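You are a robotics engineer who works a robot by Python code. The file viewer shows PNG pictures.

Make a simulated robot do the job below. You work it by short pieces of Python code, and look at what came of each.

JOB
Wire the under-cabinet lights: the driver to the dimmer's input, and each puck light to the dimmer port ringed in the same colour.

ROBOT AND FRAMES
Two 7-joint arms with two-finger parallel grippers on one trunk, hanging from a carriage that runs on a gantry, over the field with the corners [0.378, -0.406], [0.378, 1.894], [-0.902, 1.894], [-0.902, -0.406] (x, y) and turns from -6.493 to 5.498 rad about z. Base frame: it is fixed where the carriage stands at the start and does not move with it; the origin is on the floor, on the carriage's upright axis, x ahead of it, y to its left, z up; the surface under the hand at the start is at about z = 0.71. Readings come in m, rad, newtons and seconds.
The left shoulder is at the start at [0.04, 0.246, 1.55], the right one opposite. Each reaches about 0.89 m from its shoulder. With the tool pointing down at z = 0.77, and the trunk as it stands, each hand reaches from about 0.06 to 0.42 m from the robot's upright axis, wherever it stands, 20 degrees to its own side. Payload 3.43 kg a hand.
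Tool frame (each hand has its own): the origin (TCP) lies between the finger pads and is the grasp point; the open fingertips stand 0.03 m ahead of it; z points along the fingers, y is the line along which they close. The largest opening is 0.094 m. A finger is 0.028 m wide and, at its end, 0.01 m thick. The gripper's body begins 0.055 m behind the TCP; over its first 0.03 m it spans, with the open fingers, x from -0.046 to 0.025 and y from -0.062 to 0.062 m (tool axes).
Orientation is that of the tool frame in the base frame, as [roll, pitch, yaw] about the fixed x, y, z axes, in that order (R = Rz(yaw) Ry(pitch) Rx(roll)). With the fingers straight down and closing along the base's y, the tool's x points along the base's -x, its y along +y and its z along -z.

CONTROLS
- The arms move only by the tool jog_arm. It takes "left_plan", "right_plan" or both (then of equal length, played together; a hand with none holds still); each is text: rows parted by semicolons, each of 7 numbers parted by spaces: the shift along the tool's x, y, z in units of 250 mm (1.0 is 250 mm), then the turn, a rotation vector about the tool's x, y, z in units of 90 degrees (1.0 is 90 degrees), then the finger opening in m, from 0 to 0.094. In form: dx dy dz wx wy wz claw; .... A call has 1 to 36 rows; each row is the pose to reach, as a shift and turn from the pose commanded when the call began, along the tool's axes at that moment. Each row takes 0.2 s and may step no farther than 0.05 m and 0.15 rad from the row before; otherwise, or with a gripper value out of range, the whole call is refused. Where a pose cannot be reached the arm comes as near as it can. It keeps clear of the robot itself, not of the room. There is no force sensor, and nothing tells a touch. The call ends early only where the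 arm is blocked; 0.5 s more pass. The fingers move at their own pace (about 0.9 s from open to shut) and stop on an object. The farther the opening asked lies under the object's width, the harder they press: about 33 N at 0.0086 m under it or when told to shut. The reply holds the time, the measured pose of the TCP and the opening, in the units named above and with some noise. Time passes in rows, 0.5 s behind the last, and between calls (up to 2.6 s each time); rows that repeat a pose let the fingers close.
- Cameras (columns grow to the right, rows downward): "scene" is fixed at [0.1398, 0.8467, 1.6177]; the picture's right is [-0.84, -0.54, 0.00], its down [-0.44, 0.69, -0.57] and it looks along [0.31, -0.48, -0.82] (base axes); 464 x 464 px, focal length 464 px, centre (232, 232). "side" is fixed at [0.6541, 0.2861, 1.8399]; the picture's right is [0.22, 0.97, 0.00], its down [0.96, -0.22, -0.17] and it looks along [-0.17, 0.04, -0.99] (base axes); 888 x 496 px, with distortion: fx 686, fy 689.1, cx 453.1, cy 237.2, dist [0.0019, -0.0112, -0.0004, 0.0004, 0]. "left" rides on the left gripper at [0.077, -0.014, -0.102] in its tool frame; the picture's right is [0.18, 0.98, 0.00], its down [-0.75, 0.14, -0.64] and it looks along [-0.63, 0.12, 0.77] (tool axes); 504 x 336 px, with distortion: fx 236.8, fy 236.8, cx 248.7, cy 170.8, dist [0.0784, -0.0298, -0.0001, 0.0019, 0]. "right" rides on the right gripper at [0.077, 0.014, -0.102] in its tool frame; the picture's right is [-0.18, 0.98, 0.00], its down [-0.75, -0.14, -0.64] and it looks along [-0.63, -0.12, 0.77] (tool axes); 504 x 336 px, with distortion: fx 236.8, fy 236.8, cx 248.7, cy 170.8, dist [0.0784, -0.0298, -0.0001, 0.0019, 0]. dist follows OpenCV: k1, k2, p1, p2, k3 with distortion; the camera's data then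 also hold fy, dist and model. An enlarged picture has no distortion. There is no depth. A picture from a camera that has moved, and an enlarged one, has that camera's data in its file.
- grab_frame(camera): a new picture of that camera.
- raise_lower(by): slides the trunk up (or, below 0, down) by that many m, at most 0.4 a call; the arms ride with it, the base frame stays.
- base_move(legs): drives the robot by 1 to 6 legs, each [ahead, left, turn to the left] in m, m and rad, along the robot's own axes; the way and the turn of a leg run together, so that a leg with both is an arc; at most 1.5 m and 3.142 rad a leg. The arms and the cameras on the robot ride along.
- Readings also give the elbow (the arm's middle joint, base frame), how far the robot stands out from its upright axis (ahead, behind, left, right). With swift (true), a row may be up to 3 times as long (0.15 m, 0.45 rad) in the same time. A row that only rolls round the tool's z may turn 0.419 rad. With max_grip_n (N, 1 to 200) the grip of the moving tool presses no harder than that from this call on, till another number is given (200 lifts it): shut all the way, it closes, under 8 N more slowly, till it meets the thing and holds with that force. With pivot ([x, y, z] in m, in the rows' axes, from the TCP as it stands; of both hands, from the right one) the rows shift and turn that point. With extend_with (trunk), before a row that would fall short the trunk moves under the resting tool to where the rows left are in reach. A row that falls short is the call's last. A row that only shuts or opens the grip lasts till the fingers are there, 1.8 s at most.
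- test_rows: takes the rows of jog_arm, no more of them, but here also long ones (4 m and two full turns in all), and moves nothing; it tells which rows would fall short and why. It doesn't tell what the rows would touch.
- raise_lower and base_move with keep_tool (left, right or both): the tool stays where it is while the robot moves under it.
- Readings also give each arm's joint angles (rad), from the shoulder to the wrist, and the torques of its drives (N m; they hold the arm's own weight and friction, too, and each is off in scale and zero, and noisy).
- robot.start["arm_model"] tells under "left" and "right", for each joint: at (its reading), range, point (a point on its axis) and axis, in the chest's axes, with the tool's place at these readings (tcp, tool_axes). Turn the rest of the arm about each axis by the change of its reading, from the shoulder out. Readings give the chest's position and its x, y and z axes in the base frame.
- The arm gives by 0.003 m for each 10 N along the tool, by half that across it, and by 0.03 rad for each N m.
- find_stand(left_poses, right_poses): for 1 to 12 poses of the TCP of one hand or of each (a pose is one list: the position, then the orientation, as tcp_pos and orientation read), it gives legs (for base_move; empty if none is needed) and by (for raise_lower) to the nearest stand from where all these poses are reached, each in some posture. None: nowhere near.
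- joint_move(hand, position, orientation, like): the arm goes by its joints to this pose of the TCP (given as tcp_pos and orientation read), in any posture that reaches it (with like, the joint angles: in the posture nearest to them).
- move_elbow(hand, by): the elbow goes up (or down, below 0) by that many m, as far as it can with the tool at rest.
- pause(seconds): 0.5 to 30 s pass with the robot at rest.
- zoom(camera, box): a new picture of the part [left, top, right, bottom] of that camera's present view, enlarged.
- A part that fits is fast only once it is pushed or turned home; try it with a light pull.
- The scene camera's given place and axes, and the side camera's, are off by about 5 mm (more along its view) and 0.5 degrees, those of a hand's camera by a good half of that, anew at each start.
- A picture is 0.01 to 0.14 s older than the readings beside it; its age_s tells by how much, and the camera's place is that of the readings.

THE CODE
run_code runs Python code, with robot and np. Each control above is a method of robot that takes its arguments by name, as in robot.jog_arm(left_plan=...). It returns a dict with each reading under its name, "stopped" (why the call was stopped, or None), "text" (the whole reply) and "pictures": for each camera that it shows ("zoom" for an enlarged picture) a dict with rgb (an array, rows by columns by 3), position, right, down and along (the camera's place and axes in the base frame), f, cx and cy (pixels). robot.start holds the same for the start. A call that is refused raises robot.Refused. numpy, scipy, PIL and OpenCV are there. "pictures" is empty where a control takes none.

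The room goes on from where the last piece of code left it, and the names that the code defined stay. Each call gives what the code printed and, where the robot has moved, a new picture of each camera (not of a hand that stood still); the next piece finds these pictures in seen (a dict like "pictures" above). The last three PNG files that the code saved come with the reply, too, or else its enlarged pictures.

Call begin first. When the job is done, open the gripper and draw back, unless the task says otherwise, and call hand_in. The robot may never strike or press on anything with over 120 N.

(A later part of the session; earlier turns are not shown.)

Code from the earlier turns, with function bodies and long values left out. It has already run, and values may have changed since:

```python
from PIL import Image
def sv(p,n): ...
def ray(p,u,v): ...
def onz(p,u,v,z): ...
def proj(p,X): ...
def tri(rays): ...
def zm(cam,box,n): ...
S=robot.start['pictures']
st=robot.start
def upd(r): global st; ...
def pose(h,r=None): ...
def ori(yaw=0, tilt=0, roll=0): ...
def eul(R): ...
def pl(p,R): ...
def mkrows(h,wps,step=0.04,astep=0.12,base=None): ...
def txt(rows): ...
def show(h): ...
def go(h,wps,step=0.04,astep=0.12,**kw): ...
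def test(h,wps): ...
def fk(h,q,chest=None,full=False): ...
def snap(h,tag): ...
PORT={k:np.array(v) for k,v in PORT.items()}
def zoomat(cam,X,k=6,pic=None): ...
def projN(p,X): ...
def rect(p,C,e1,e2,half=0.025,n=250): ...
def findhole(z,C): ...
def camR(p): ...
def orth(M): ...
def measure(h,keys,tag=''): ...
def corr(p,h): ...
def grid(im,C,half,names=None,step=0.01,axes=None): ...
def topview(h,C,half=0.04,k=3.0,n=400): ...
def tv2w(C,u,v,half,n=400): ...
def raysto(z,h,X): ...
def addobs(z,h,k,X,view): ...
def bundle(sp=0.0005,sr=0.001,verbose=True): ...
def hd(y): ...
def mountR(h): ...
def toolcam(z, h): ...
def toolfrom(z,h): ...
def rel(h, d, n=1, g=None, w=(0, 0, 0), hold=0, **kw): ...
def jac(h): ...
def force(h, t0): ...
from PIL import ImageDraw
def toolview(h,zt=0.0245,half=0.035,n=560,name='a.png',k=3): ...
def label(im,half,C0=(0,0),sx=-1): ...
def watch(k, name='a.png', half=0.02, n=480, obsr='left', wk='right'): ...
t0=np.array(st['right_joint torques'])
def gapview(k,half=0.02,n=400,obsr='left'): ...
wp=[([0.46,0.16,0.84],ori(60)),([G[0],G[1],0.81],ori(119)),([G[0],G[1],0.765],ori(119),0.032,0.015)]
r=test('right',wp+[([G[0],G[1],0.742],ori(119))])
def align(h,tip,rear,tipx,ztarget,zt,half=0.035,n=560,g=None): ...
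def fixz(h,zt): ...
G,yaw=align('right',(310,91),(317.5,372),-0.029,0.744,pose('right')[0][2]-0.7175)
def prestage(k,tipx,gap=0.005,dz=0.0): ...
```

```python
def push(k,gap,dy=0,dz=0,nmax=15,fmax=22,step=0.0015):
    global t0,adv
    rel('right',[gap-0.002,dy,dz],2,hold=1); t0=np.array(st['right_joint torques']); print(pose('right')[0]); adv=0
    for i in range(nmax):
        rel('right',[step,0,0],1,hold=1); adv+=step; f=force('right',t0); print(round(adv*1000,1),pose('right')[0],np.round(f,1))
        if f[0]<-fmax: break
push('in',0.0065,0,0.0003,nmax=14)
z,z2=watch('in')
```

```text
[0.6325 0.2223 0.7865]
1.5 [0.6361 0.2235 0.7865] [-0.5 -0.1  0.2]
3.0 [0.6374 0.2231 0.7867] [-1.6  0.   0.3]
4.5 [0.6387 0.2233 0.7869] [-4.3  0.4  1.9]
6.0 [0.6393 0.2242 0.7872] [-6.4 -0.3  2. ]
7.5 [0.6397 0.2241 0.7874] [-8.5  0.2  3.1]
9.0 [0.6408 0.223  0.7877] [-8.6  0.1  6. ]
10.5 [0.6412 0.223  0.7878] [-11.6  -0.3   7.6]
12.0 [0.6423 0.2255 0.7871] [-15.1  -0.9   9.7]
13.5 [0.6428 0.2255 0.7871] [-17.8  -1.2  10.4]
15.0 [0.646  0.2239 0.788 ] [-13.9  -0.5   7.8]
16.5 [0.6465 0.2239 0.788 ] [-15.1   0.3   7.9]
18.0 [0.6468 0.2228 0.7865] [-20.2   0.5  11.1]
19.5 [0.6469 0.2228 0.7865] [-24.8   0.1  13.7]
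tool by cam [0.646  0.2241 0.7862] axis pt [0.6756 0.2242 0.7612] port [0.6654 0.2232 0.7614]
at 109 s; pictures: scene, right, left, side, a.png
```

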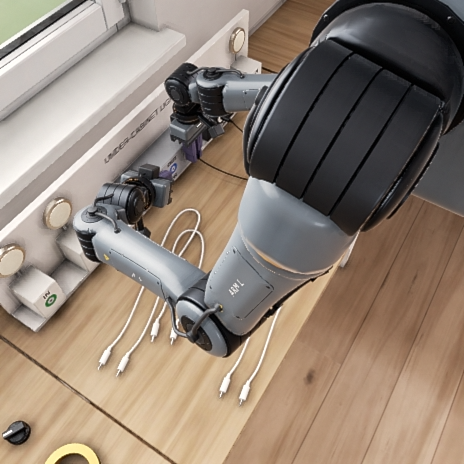

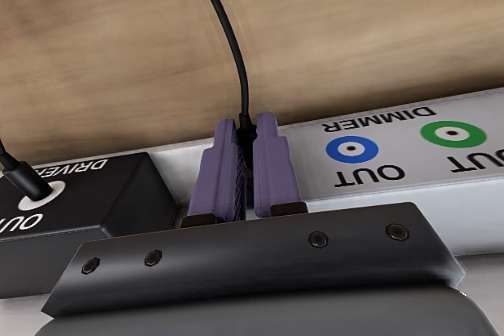

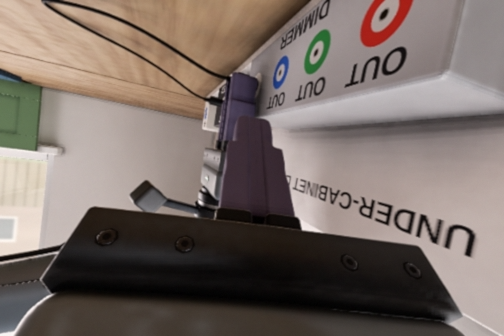

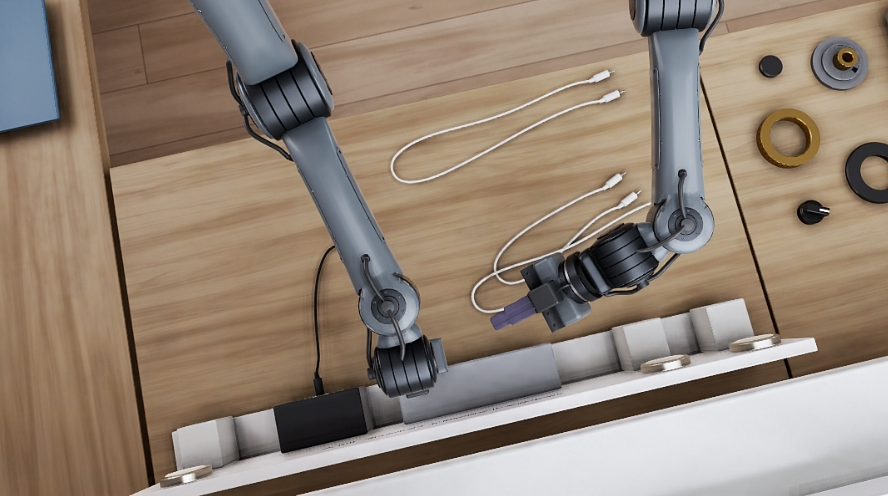

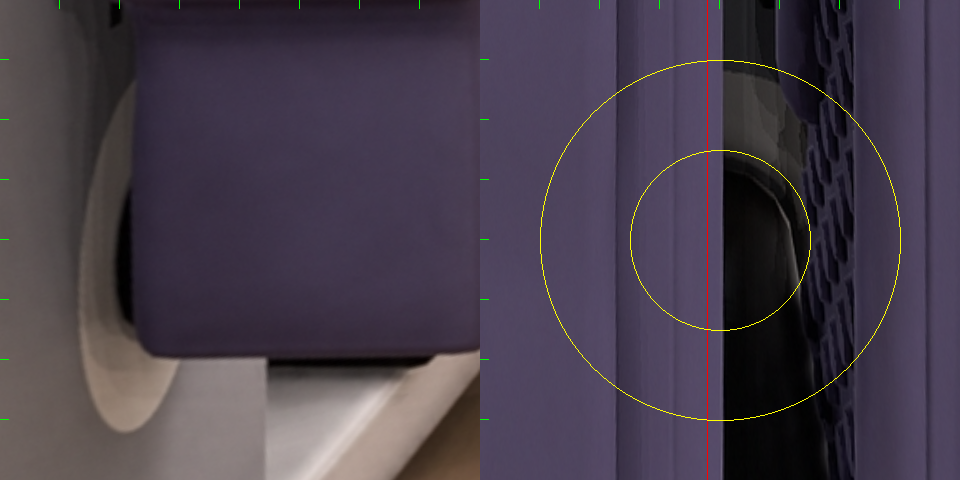

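```python
def release(k,pull=3.0,obsr='left'):
    x0=pose('right')[0][0]
    for i in range(10):
        f=force('right',t0)
        if f[0]>-5: break
        rel('right',[-0.002,0,0],1,hold=1)
    print('eased',pose('right')[0],np.round(force('right',t0),1)); back=0
    for i in range(5):
        rel('right',[-0.0008,0,0],1,hold=1); f=force('right',t0); print('pull',pose('right')[0],np.round(f,1))
        if f[0]>pull: break
    ims=[gapview(k,obsr=obsr)]
    rel('right',[0.0018,0,0],1,hold=1); print(pose('right')[0],np.round(force('right',t0),1))
    rel('right',[0,0,0],1,g=0.03,hold=1)
    rel('right',[-0.003,0,0.05],4); show('right')
    ims.append(gapview(k,obsr=obsr)); Image.fromarray(np.hstack(ims)).save('a.png')
release('in'); print(st['chest position'])
```

```text
eased [0.6465 0.2228 0.7862] [-3.1 -0.2  3.3]
pull [0.6464 0.2228 0.7861] [0.4 1.4 2.5]
pull [0.6464 0.2228 0.7861] [3.2 0.4 2. ]
[0.6464 0.2228 0.7861] [-0.1 -0.2  3.3]
right [0.6434 0.2235 0.8366] z [ 0.002   0.0016 -1.    ] y [-0.0016  1.      0.0016] open 0.0303 q [ 0.182 -0.051 -0.258  1.375  0.229 -1.562  0.03 ]
[0.1596, 0.369, 1.3868]
at 115 s; pictures: scene, right, left, side, a.png
```

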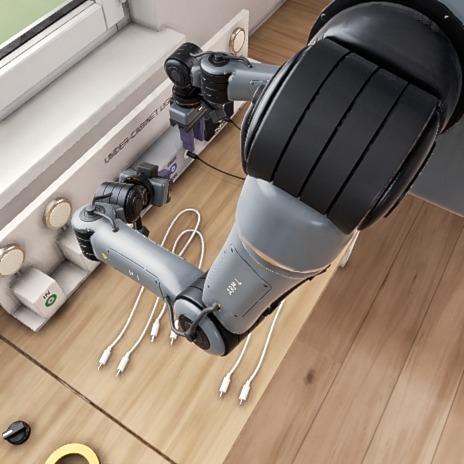

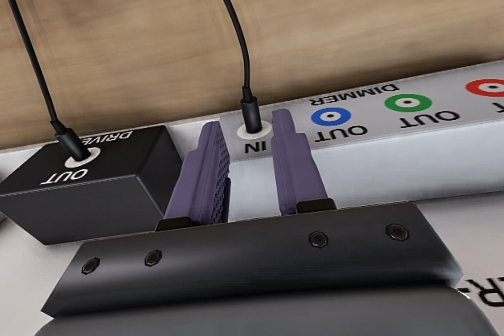

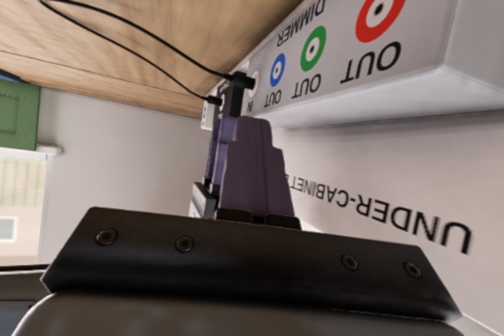

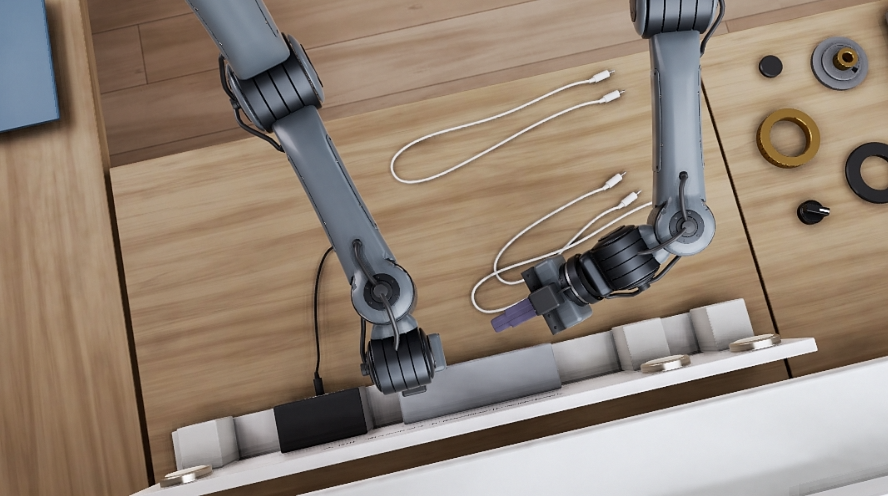

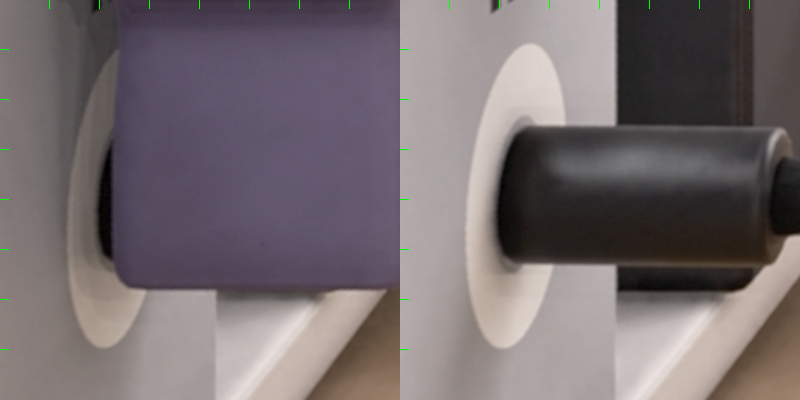

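```python
go('right',[([0.55,0.16,0.88],ori(20),0.032)])
go('left',[([0.58,0.42,0.93],ori(-70,55),0.0)])
r=upd(robot.base_move(legs=[[-0.12,0.50,0]])); print(st['robot x, y, heading']); show('right'); show('left')
G=np.array([0.2865,0.6435,0.7175])-0.008*hd(101)
wp=[([0.34,0.64,0.86],ori(60)),([G[0],G[1],0.81],ori(101)),([G[0],G[1],0.765],ori(101),0.032,0.015)]
r=test('right',wp+[([G[0],G[1],0.742],ori(101))])
if 'every row' in r['text']:
    go('right',wp); upd(robot.pause(seconds=0.5)); show('right')
    zt=pose('right')[0][2]-0.7175; I,z=toolview('right',zt=zt)
```

```text
[0.04, 0.868, -0.002]
right [0.4309 0.6559 0.8808] z [-0.0058 -0.0015 -1.    ] y [-0.3435  0.9392  0.0006] open 0.032 q [-0.117  0.024 -0.127  1.843  0.056 -1.728 -0.279]
left [0.4594 0.9172 0.9285] z [ 0.2777 -0.7713 -0.5727] y [0.9414 0.3374 0.0021] open 0.0 q [-0.031  0.171 -0.094  1.712 -1.204 -0.492  0.175]
every row is in reach
right [0.2882 0.6382 0.765 ] z [-0.0025 -0.0005 -1.    ] y [-0.982  -0.1887  0.0026] open 0.032 q [-0.459  0.178 -0.091  1.805 -0.457 -1.302 -1.155]
at 125 s; pictures: scene, right, left, side, a.png
```

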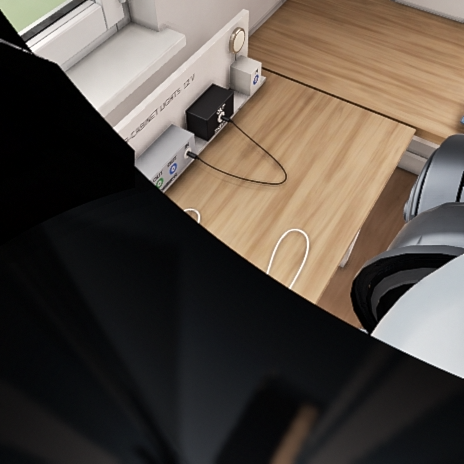

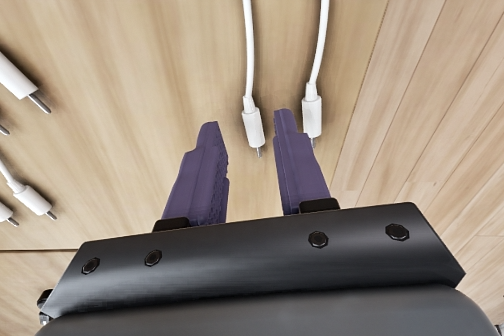

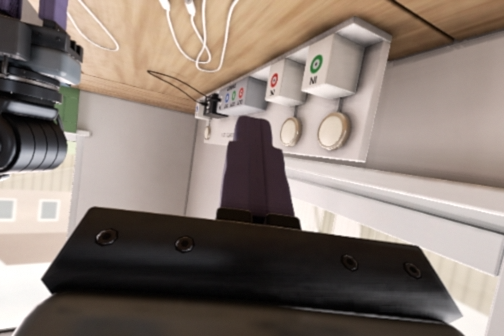

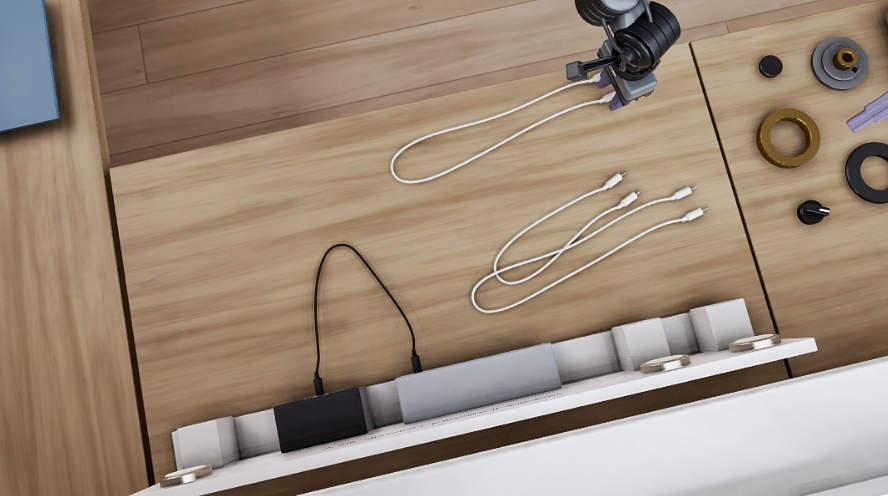

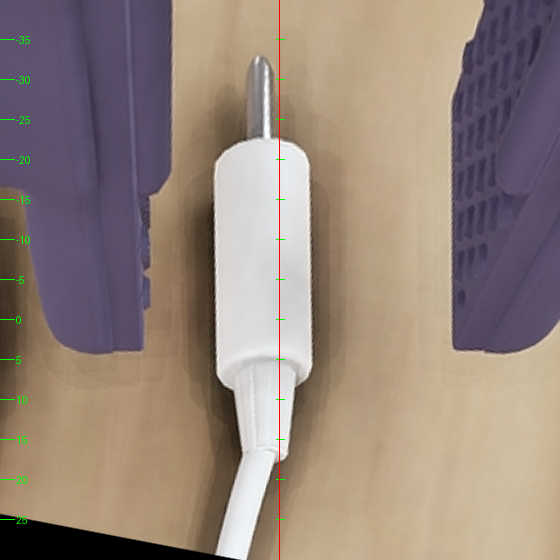

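```python
G,yaw=align('right',(260,55),(265,372),-0.0343,0.744,zt); fixz('right',0.742); show('right')
I,z=toolview('right')
```

```text
plug tip [0.2791 0.6701 0.7175] yaw 101.77816944337073
z 0.743 0.7436 0.7435
z 0.7421 0.7432 0.7424
right [0.2854 0.6362 0.7416] z [-0.0018  0.0007 -1.    ] y [-0.9787 -0.2053  0.0016] open 0.032 q [-0.435  0.22  -0.141  1.724 -0.422 -1.232 -1.155]
at 127 s; pictures: scene, right, side, a.png
```

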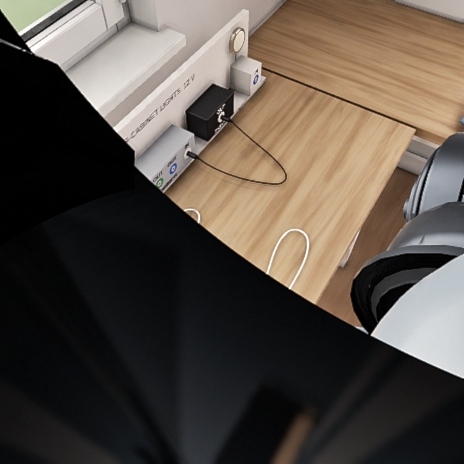

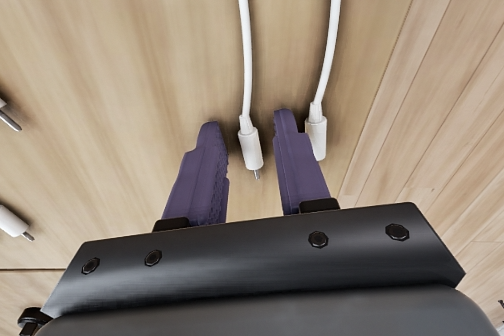

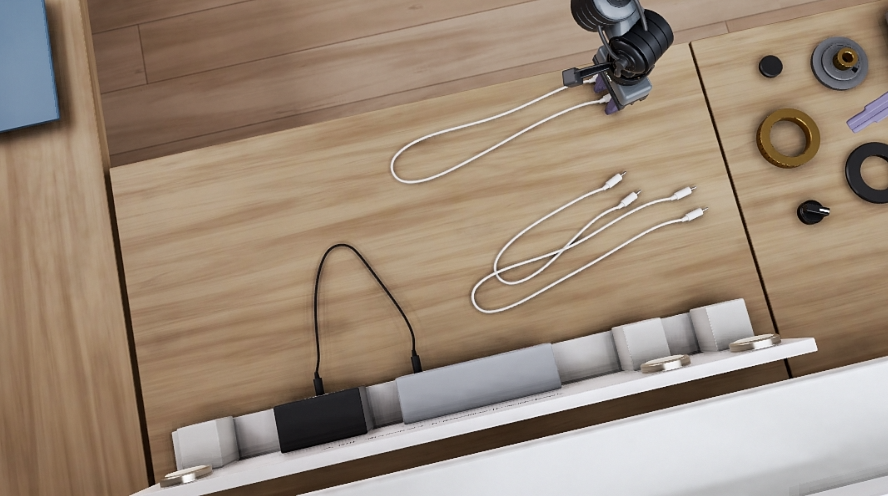

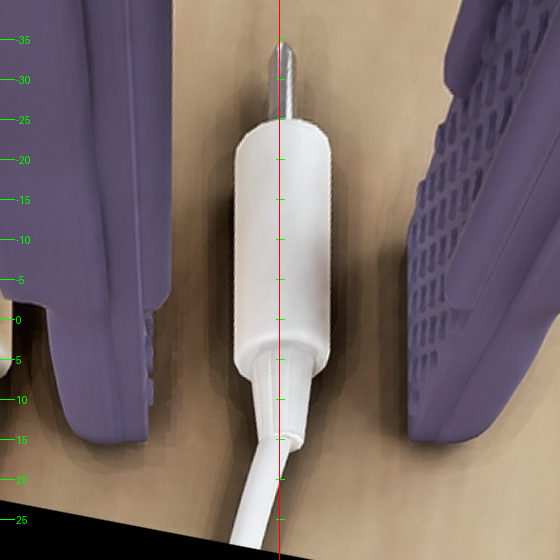

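```python
rel('right',[0,0,0],1,g=0.0,hold=3); print(st['right_opening'])
rel('right',[0,0,0.05],4)
go('right',[([0.35,0.62,0.82],ori(60)),([0.42,0.56,0.83],ori(10))],step=0.025); show('right')
r=upd(robot.base_move(legs=[[0.0,-0.30,0]])); print(st['robot x, y, heading']); show('right')
```

```text
0.0106
right [0.4173 0.561  0.8328] z [ 0.0064 -0.0015 -1.    ] y [-0.1727  0.985  -0.0026] open 0.0106 q [-0.152 -0.023  0.155  1.742  0.073 -1.585 -0.407]
[0.0414, 0.5674, 0.001]
right [0.4163 0.2626 0.8326] z [ 0.0042 -0.0009 -1.    ] y [-0.1776  0.9841 -0.0016] open 0.0106 q [-0.152 -0.023  0.155  1.74   0.072 -1.583 -0.407]
at 136 s; pictures: scene, right, left, side
```

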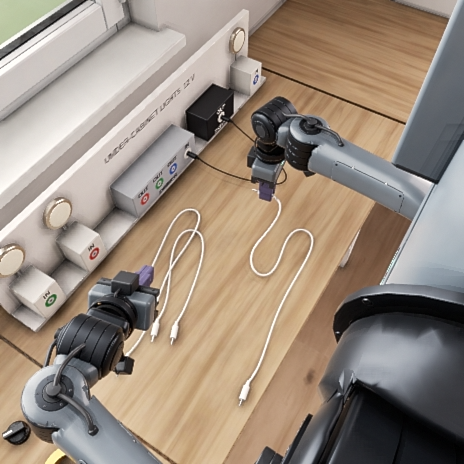

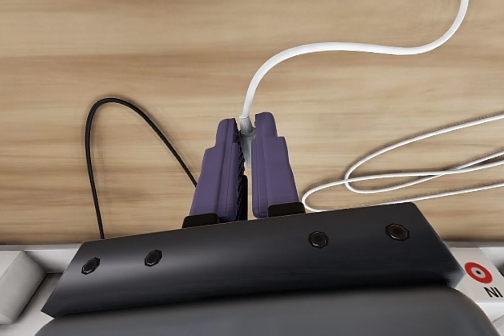

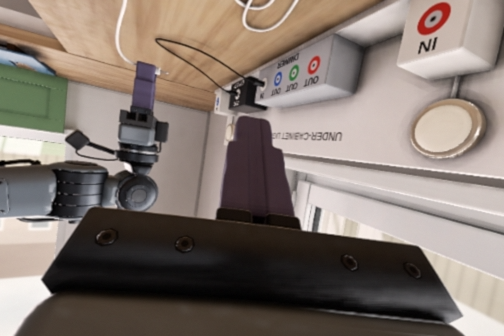

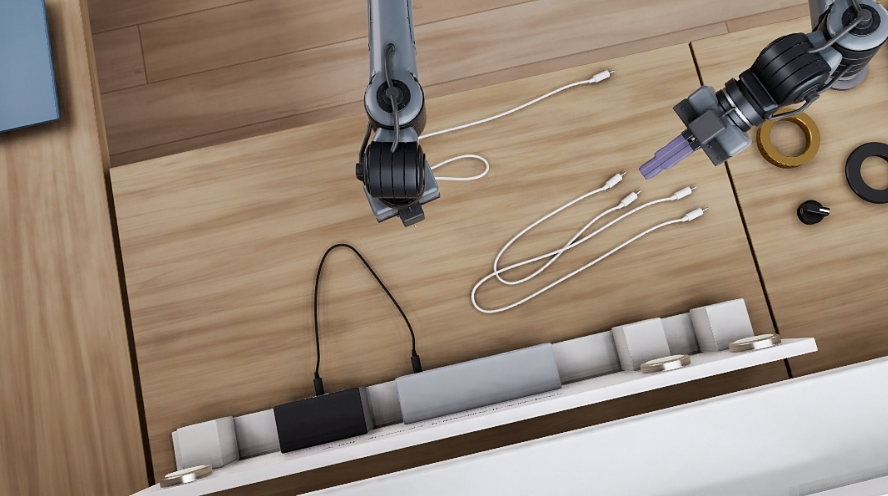

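```python
r=upd(robot.base_move(legs=[[0.0,-0.375,0]])); show('right')
go('right',[([0.50,-0.112,0.815],ori(0))],step=0.02)
r=upd(robot.base_move(legs=[[0.12,-0.16,0]],keep_tool='right')); print(st['robot x, y, heading']); show('right'); show('left')
go('right',[([0.57,-0.112,0.80],ori(0))],step=0.02)
measure('left',['pblue'],'l5')
```

```text
right [ 0.4157 -0.1081  0.8321] z [ 0.0042 -0.0009 -1.    ] y [-0.1757  0.9844 -0.0016] open 0.0106 q [-0.152 -0.023  0.155  1.74   0.072 -1.583 -0.408]
[0.1629, 0.0333, -0.001]
right [ 0.4998 -0.1132  0.8143] z [-0.003   0.0026 -1.    ] y [-0.0046  1.      0.0026] open 0.0106 q [-0.201  0.065 -0.37   1.745  0.332 -1.534  0.038]
left [0.5779 0.0891 0.928 ] z [ 0.2826 -0.7689 -0.5735] y [0.9395 0.3425 0.0038] open 0.0 q [-0.031  0.171 -0.094  1.712 -1.204 -0.494  0.175]
l5 {'pblue': ([-0.1136, 0.762], 4.4)}
at 146 s; pictures: scene, right, left, side, 342_zoom.png
```

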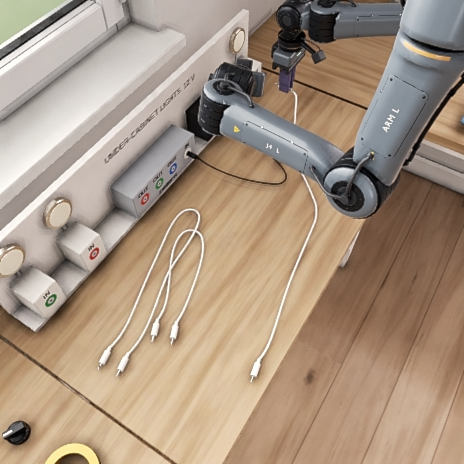

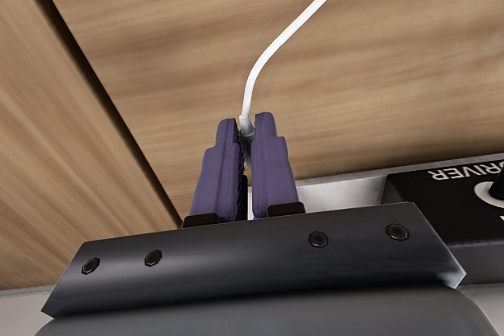

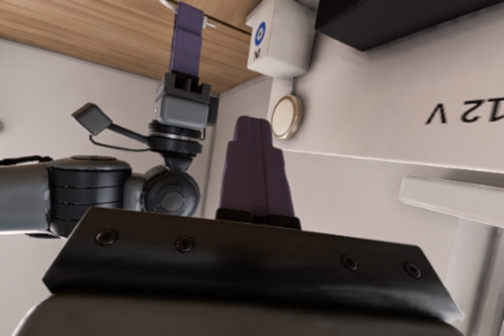

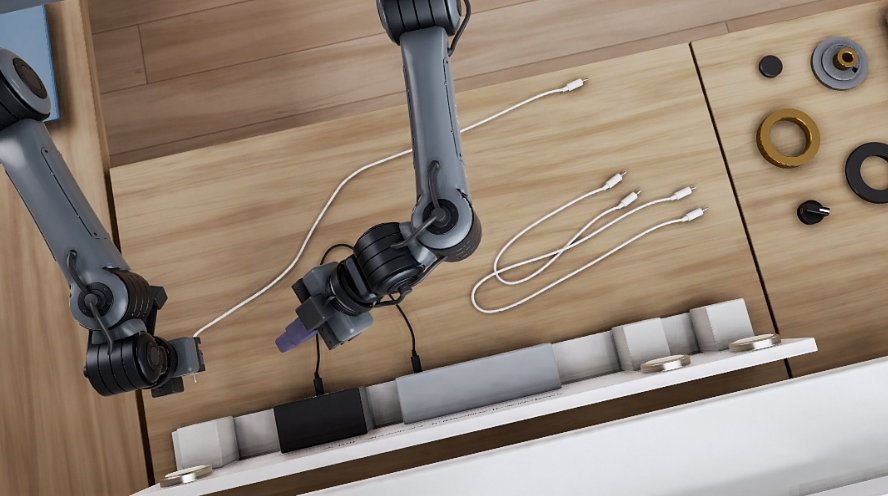

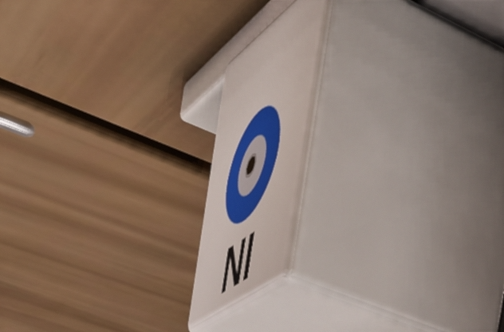

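```python
print(tri([ray(corr(seen['left'],'left'),284,117),ray(S['scene'],239,41),ray(S['side'],187,471)]))
cal,P,e=bundle(verbose=False); print(P['pblue'],P['drv'])
PORT['pblue']=np.array([0.6662,P['pblue'][1],0.7613]) if abs(P['pblue'][0]-0.666)<0.002 else PORT['pblue']
print(PORT['pblue'])
def observer(k): go('left',[([0.617,PORT[k][1]+0.156,0.848],ori(-76,55),0.0)],step=0.025); show('left')
observer('pblue')
prestage('pblue',0.0335,0.006,dz=0.0003)
z,z2=watch('pblue')
```

```text
(array([ 0.7252, -0.1061,  0.8704]), [0.009409767118558943, 0.013606030852903434, 0.0063727578558822945])
[ 0.6646 -0.1107  0.7618] [0.6657 0.0687 0.761 ]
[ 0.6662 -0.1107  0.7613]
left [0.617  0.0458 0.8497] z [ 0.2024 -0.7932 -0.5743] y [ 0.9686  0.2486 -0.0021] open 0.0 q [ 0.173  0.112 -0.229  1.23  -1.07  -0.391 -0.119]
right [ 0.6253 -0.1093  0.7853] z [ 0.002  -0.0076 -1.    ] y [ 0.0046  1.     -0.0076] open 0.0106 q [ 0.154 -0.07  -0.243  1.262  0.251 -1.424  0.003]
tool by cam [ 0.6262 -0.1089  0.7852] axis pt [ 0.6562 -0.1092  0.7607] port [ 0.6662 -0.1107  0.7613]
at 150 s; pictures: scene, right, left, side, a.png
```

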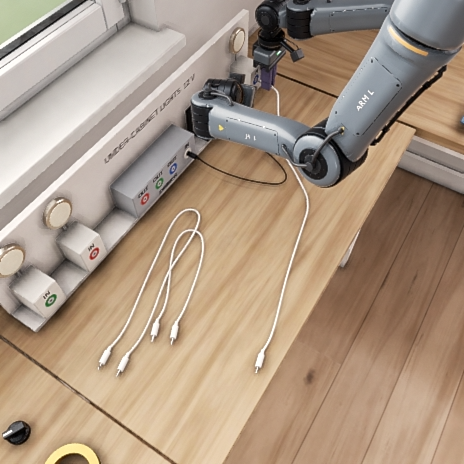

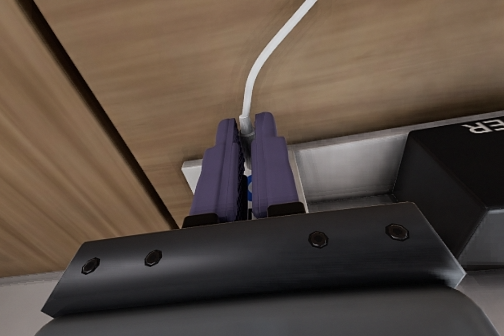

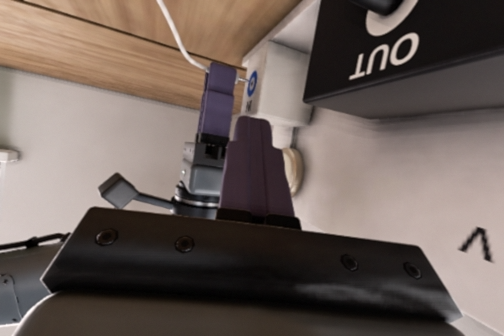

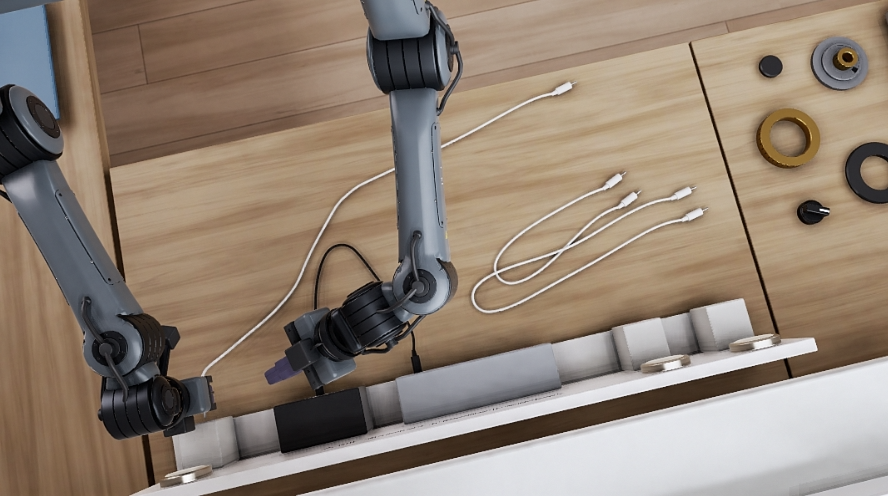

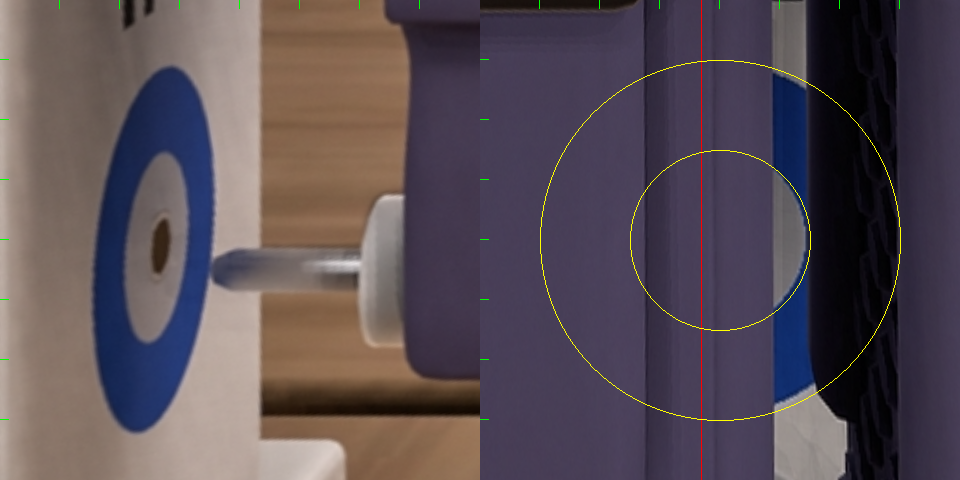

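```python
def watch(k,name='a.png',half=0.02,n=480,obsr='left',wk='right',tipx=0.0335):
    pic=robot.grab_frame(camera=obsr)['pictures'][obsr]
    z=corr(zoomat(obsr,PORT[k]-[0.008,0,0],6,pic),obsr)
    sx=-1 if obsr=='left' else 1
    im1,_=rect(z,PORT[k]-[0.008,0,0],[sx,0,0],[0,0,-1],half,n)
    I1=label(im1,half)
    pic=robot.grab_frame(camera=wk)['pictures'][wk]; p,R=toolfrom(pic,wk)
    z2=corr(zoomat(wk,PORT[k],5,pic),wk)
    ax=p+R@np.array([-tipx,0,0.0245]); C=PORT[k].copy(); C[1]=ax[1]
    im2,_=rect(z2,C,[0,-1,0],[0,0,-1],half,n); I2=label((255*(im2/255.)**0.75).astype(np.uint8),half); D=ImageDraw.Draw(I2); s=n/(2*half)
    D.line([(n//2,0),(n//2,n)],fill=(255,0,0))
    for rr in (0.00755,0.0147):
        for a in range(0,360,12): D.arc([n/2-rr*s,n/2-rr*s,n/2+rr*s,n/2+rr*s],a,a+4,fill=(255,255,0))
    Image.fromarray(np.hstack([I1,I2])).save(name)
    print('tool by cam',p,'axis pt',ax,'port',PORT[k]); return z,z2
PORT['pblue'][0]=0.665
rel('right',[0.001,-0.0012,0.0016],1,hold=2); show('right')
z,z2=watch('pblue')
```

```text
right [ 0.626  -0.1113  0.7879] z [ 0.002  -0.0076 -1.    ] y [ 0.0046  1.     -0.0076] open 0.0106 q [ 0.155 -0.066 -0.239  1.267  0.251 -1.429  0.002]
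tool by cam [ 0.6268 -0.1111  0.7867] axis pt [ 0.6604 -0.1114  0.7623] port [ 0.665  -0.1107  0.7613]
at 151 s; pictures: scene, side, a.png
```

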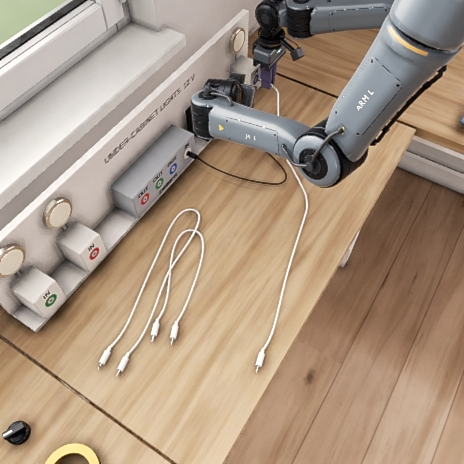

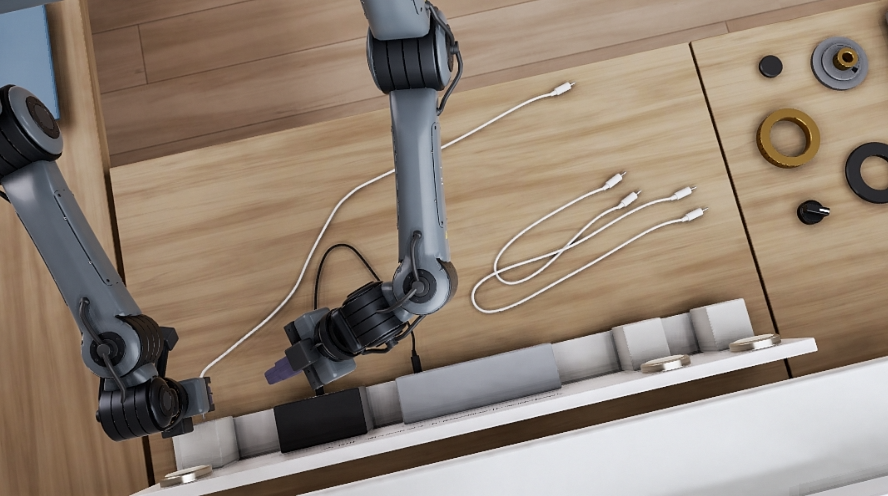

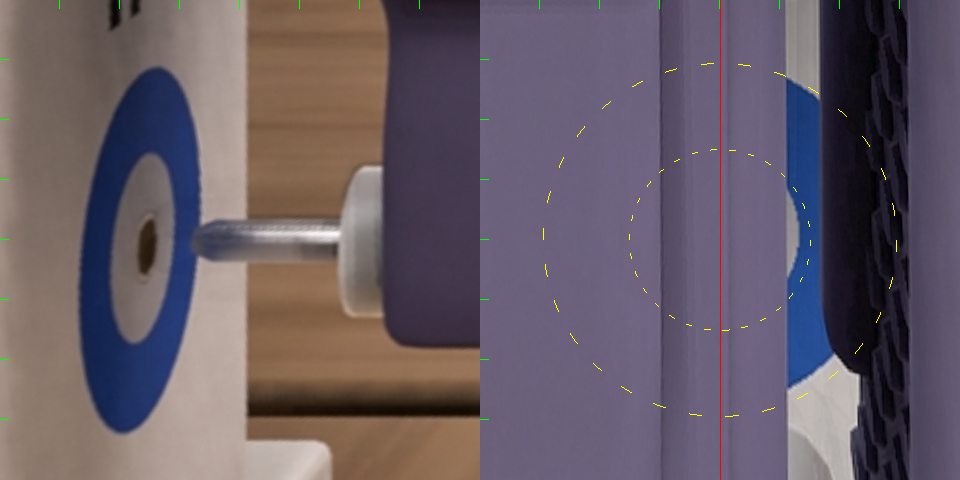

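```python
rel('right',[0.0005,0.0008,-0.0001],1,hold=2); show('right')
z,z2=watch('pblue')
```

```text
right [ 0.6287 -0.1104  0.7882] z [ 0.002  -0.0076 -1.    ] y [ 0.0046  1.     -0.0076] open 0.0106 q [ 0.159 -0.068 -0.239  1.264  0.251 -1.428  0.002]
tool by cam [ 0.6278 -0.1107  0.7875] axis pt [ 0.6613 -0.111   0.763 ] port [ 0.665  -0.1107  0.7613]
at 151 s; pictures: scene, side, a.png
```

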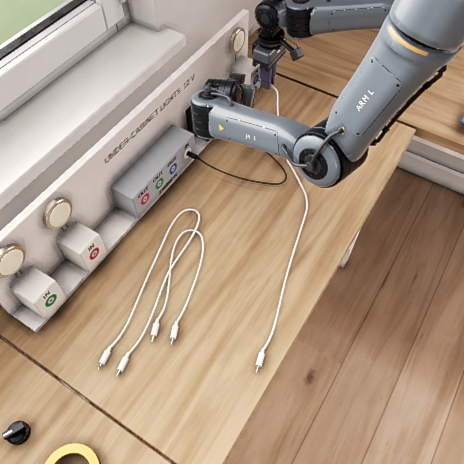

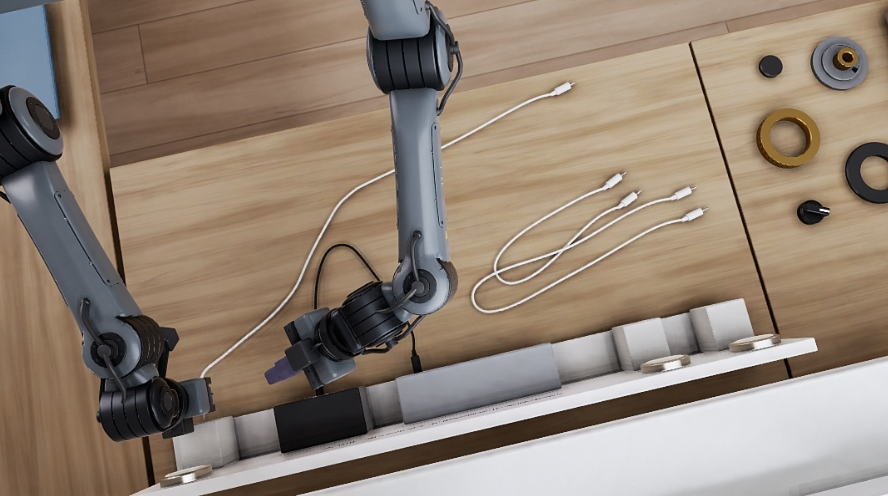

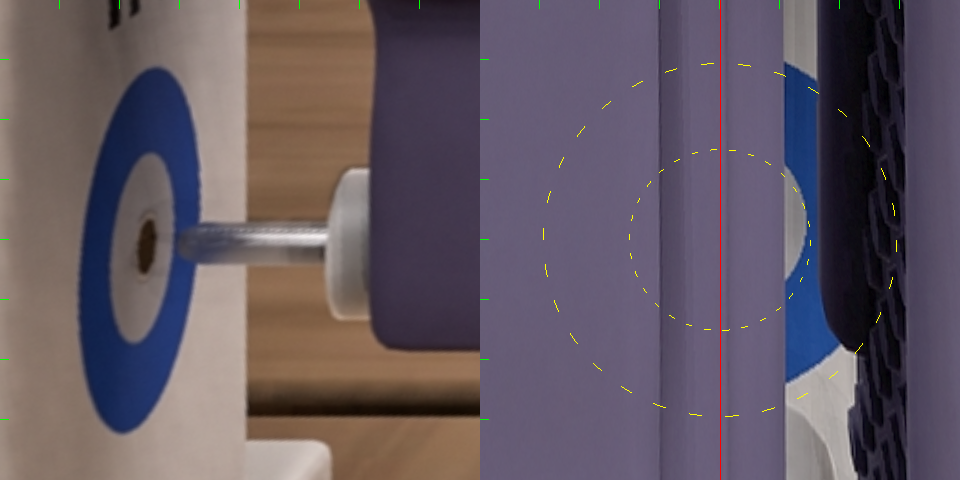

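```python
push('pblue',0.0028,0.0003,-0.0002,nmax=6,fmax=14)
z,z2=watch('pblue')
```

```text
[ 0.6289 -0.1104  0.7871]
1.5 [ 0.6301 -0.1107  0.787 ] [-0.3  0.1  0.4]
3.0 [ 0.6317 -0.1105  0.7881] [-0.4 -0.1  0.5]
4.5 [ 0.6332 -0.111   0.7874] [-0.8  0.4  1.3]
6.0 [ 0.6338 -0.1102  0.7875] [-2.8  0.5  2.1]
7.5 [ 0.6357 -0.1098  0.7882] [-3.   0.8  1.7]
9.0 [ 0.6369 -0.1107  0.7869] [-5.9  0.8  2.3]
tool by cam [ 0.633  -0.1101  0.7865] axis pt [ 0.6664 -0.1103  0.762 ] port [ 0.665  -0.1107  0.7613]
at 155 s; pictures: scene, right, side, a.png
```

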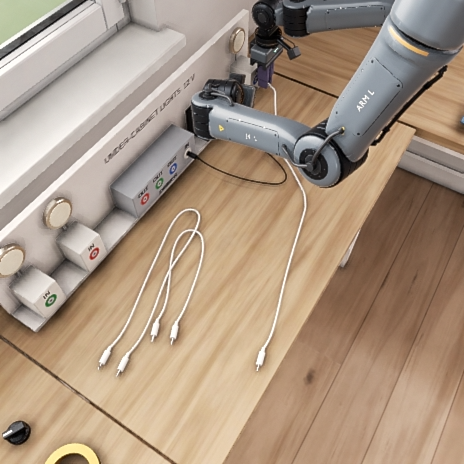

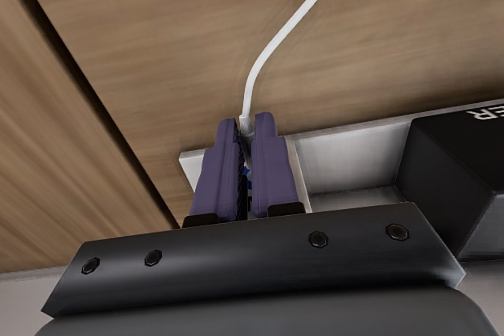

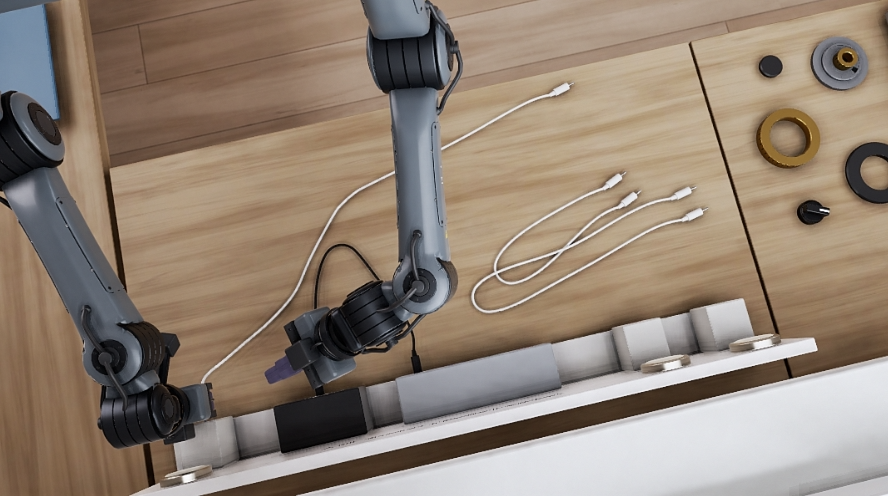

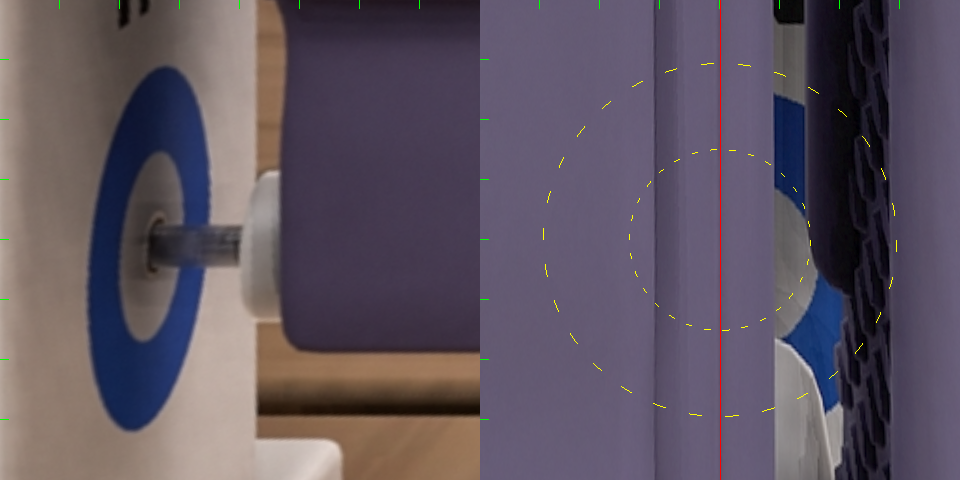

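```python
def more(nmax=14,fmax=22,step=0.0015):
    global adv
    for i in range(nmax):
        rel('right',[step,0,0],1,hold=1); adv+=step; f=force('right',t0); print(round(adv*1000,1),pose('right')[0],np.round(f,1))
        if f[0]<-fmax: break
more()
z,z2=watch('pblue')
```

```text
10.5 [ 0.6369 -0.1106  0.7866] [-5.8  0.4  2.6]
12.0 [ 0.6386 -0.1111  0.7888] [-6.2  1.5  1.6]
13.5 [ 0.6393 -0.1094  0.7876] [-7.4  1.6  2.4]
15.0 [ 0.6397 -0.1095  0.7877] [-10.6   1.1   4.1]
16.5 [ 0.6391 -0.1106  0.7873] [-13.8   0.    6.4]
18.0 [ 0.6398 -0.1107  0.7882] [-15.5   0.8   7.5]
19.5 [ 0.6438 -0.1108  0.7878] [-14.3  -0.1   6.6]
21.0 [ 0.6446 -0.1104  0.7881] [-13.    0.6   4.8]
22.5 [ 0.6447 -0.1104  0.7882] [-17.7   1.2   6.6]
24.0 [ 0.6447 -0.1105  0.7882] [-21.3   1.    9. ]
25.5 [ 0.6448 -0.1104  0.7882] [-23.6   0.2  10. ]
tool by cam [ 0.6443 -0.1115  0.7886] axis pt [ 0.6774 -0.1118  0.7636] port [ 0.665  -0.1107  0.7613]
at 161 s; pictures: scene, right, side, a.png
```

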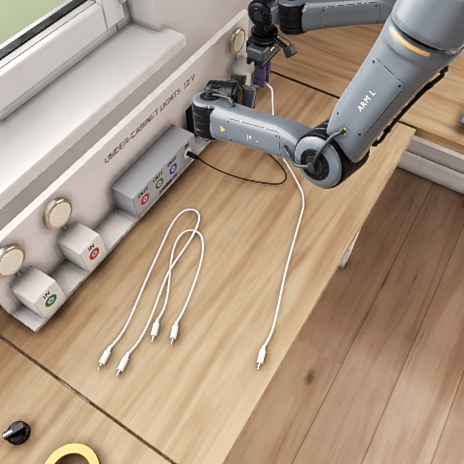

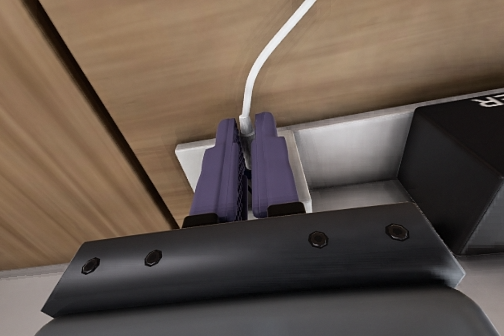

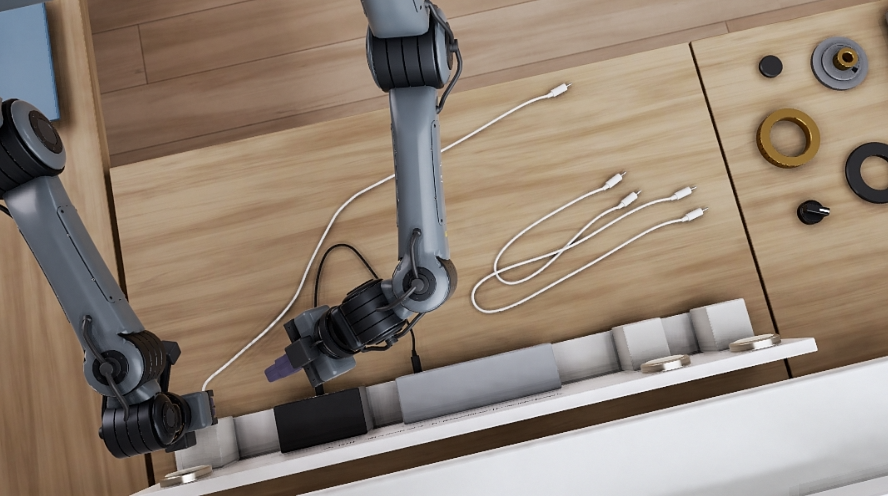

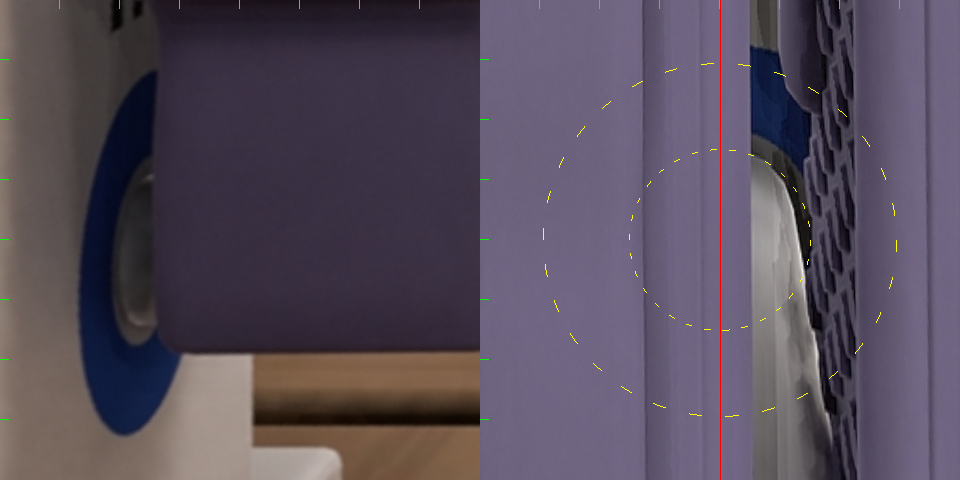

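```python
release('pblue')
def sideplug(X,name='b.png',half=0.06,n=600):
    z=zoomat('side',np.array(X),5); im,_=rect(z,np.array(X,float),[0,-1,0],[-1,0,0],half,n); Image.fromarray(im).save(name); return z
C1=onz(S['side'],560,90,0.7175); print(C1); sideplug(C1)
```

```text
eased [ 0.6444 -0.1104  0.7879] [ 1.2  1.4 -0.9]
pull [ 0.6444 -0.1105  0.7878] [ 2.5  1.3 -1.9]
pull [ 0.6443 -0.1104  0.7878] [ 5.5  1.4 -2.9]
[ 0.6443 -0.1105  0.7879] [ 3.9  1.4 -4.7]
right [ 0.6412 -0.1119  0.8371] z [ 0.001  -0.0066 -1.    ] y [ 0.0036  1.     -0.0066] open 0.0295 q [ 0.178 -0.044 -0.269  1.386  0.265 -1.569  0.01 ]
[0.2571 0.5667 0.7175]
at 168 s; pictures: scene, right, left, side, a.png, b.png
```

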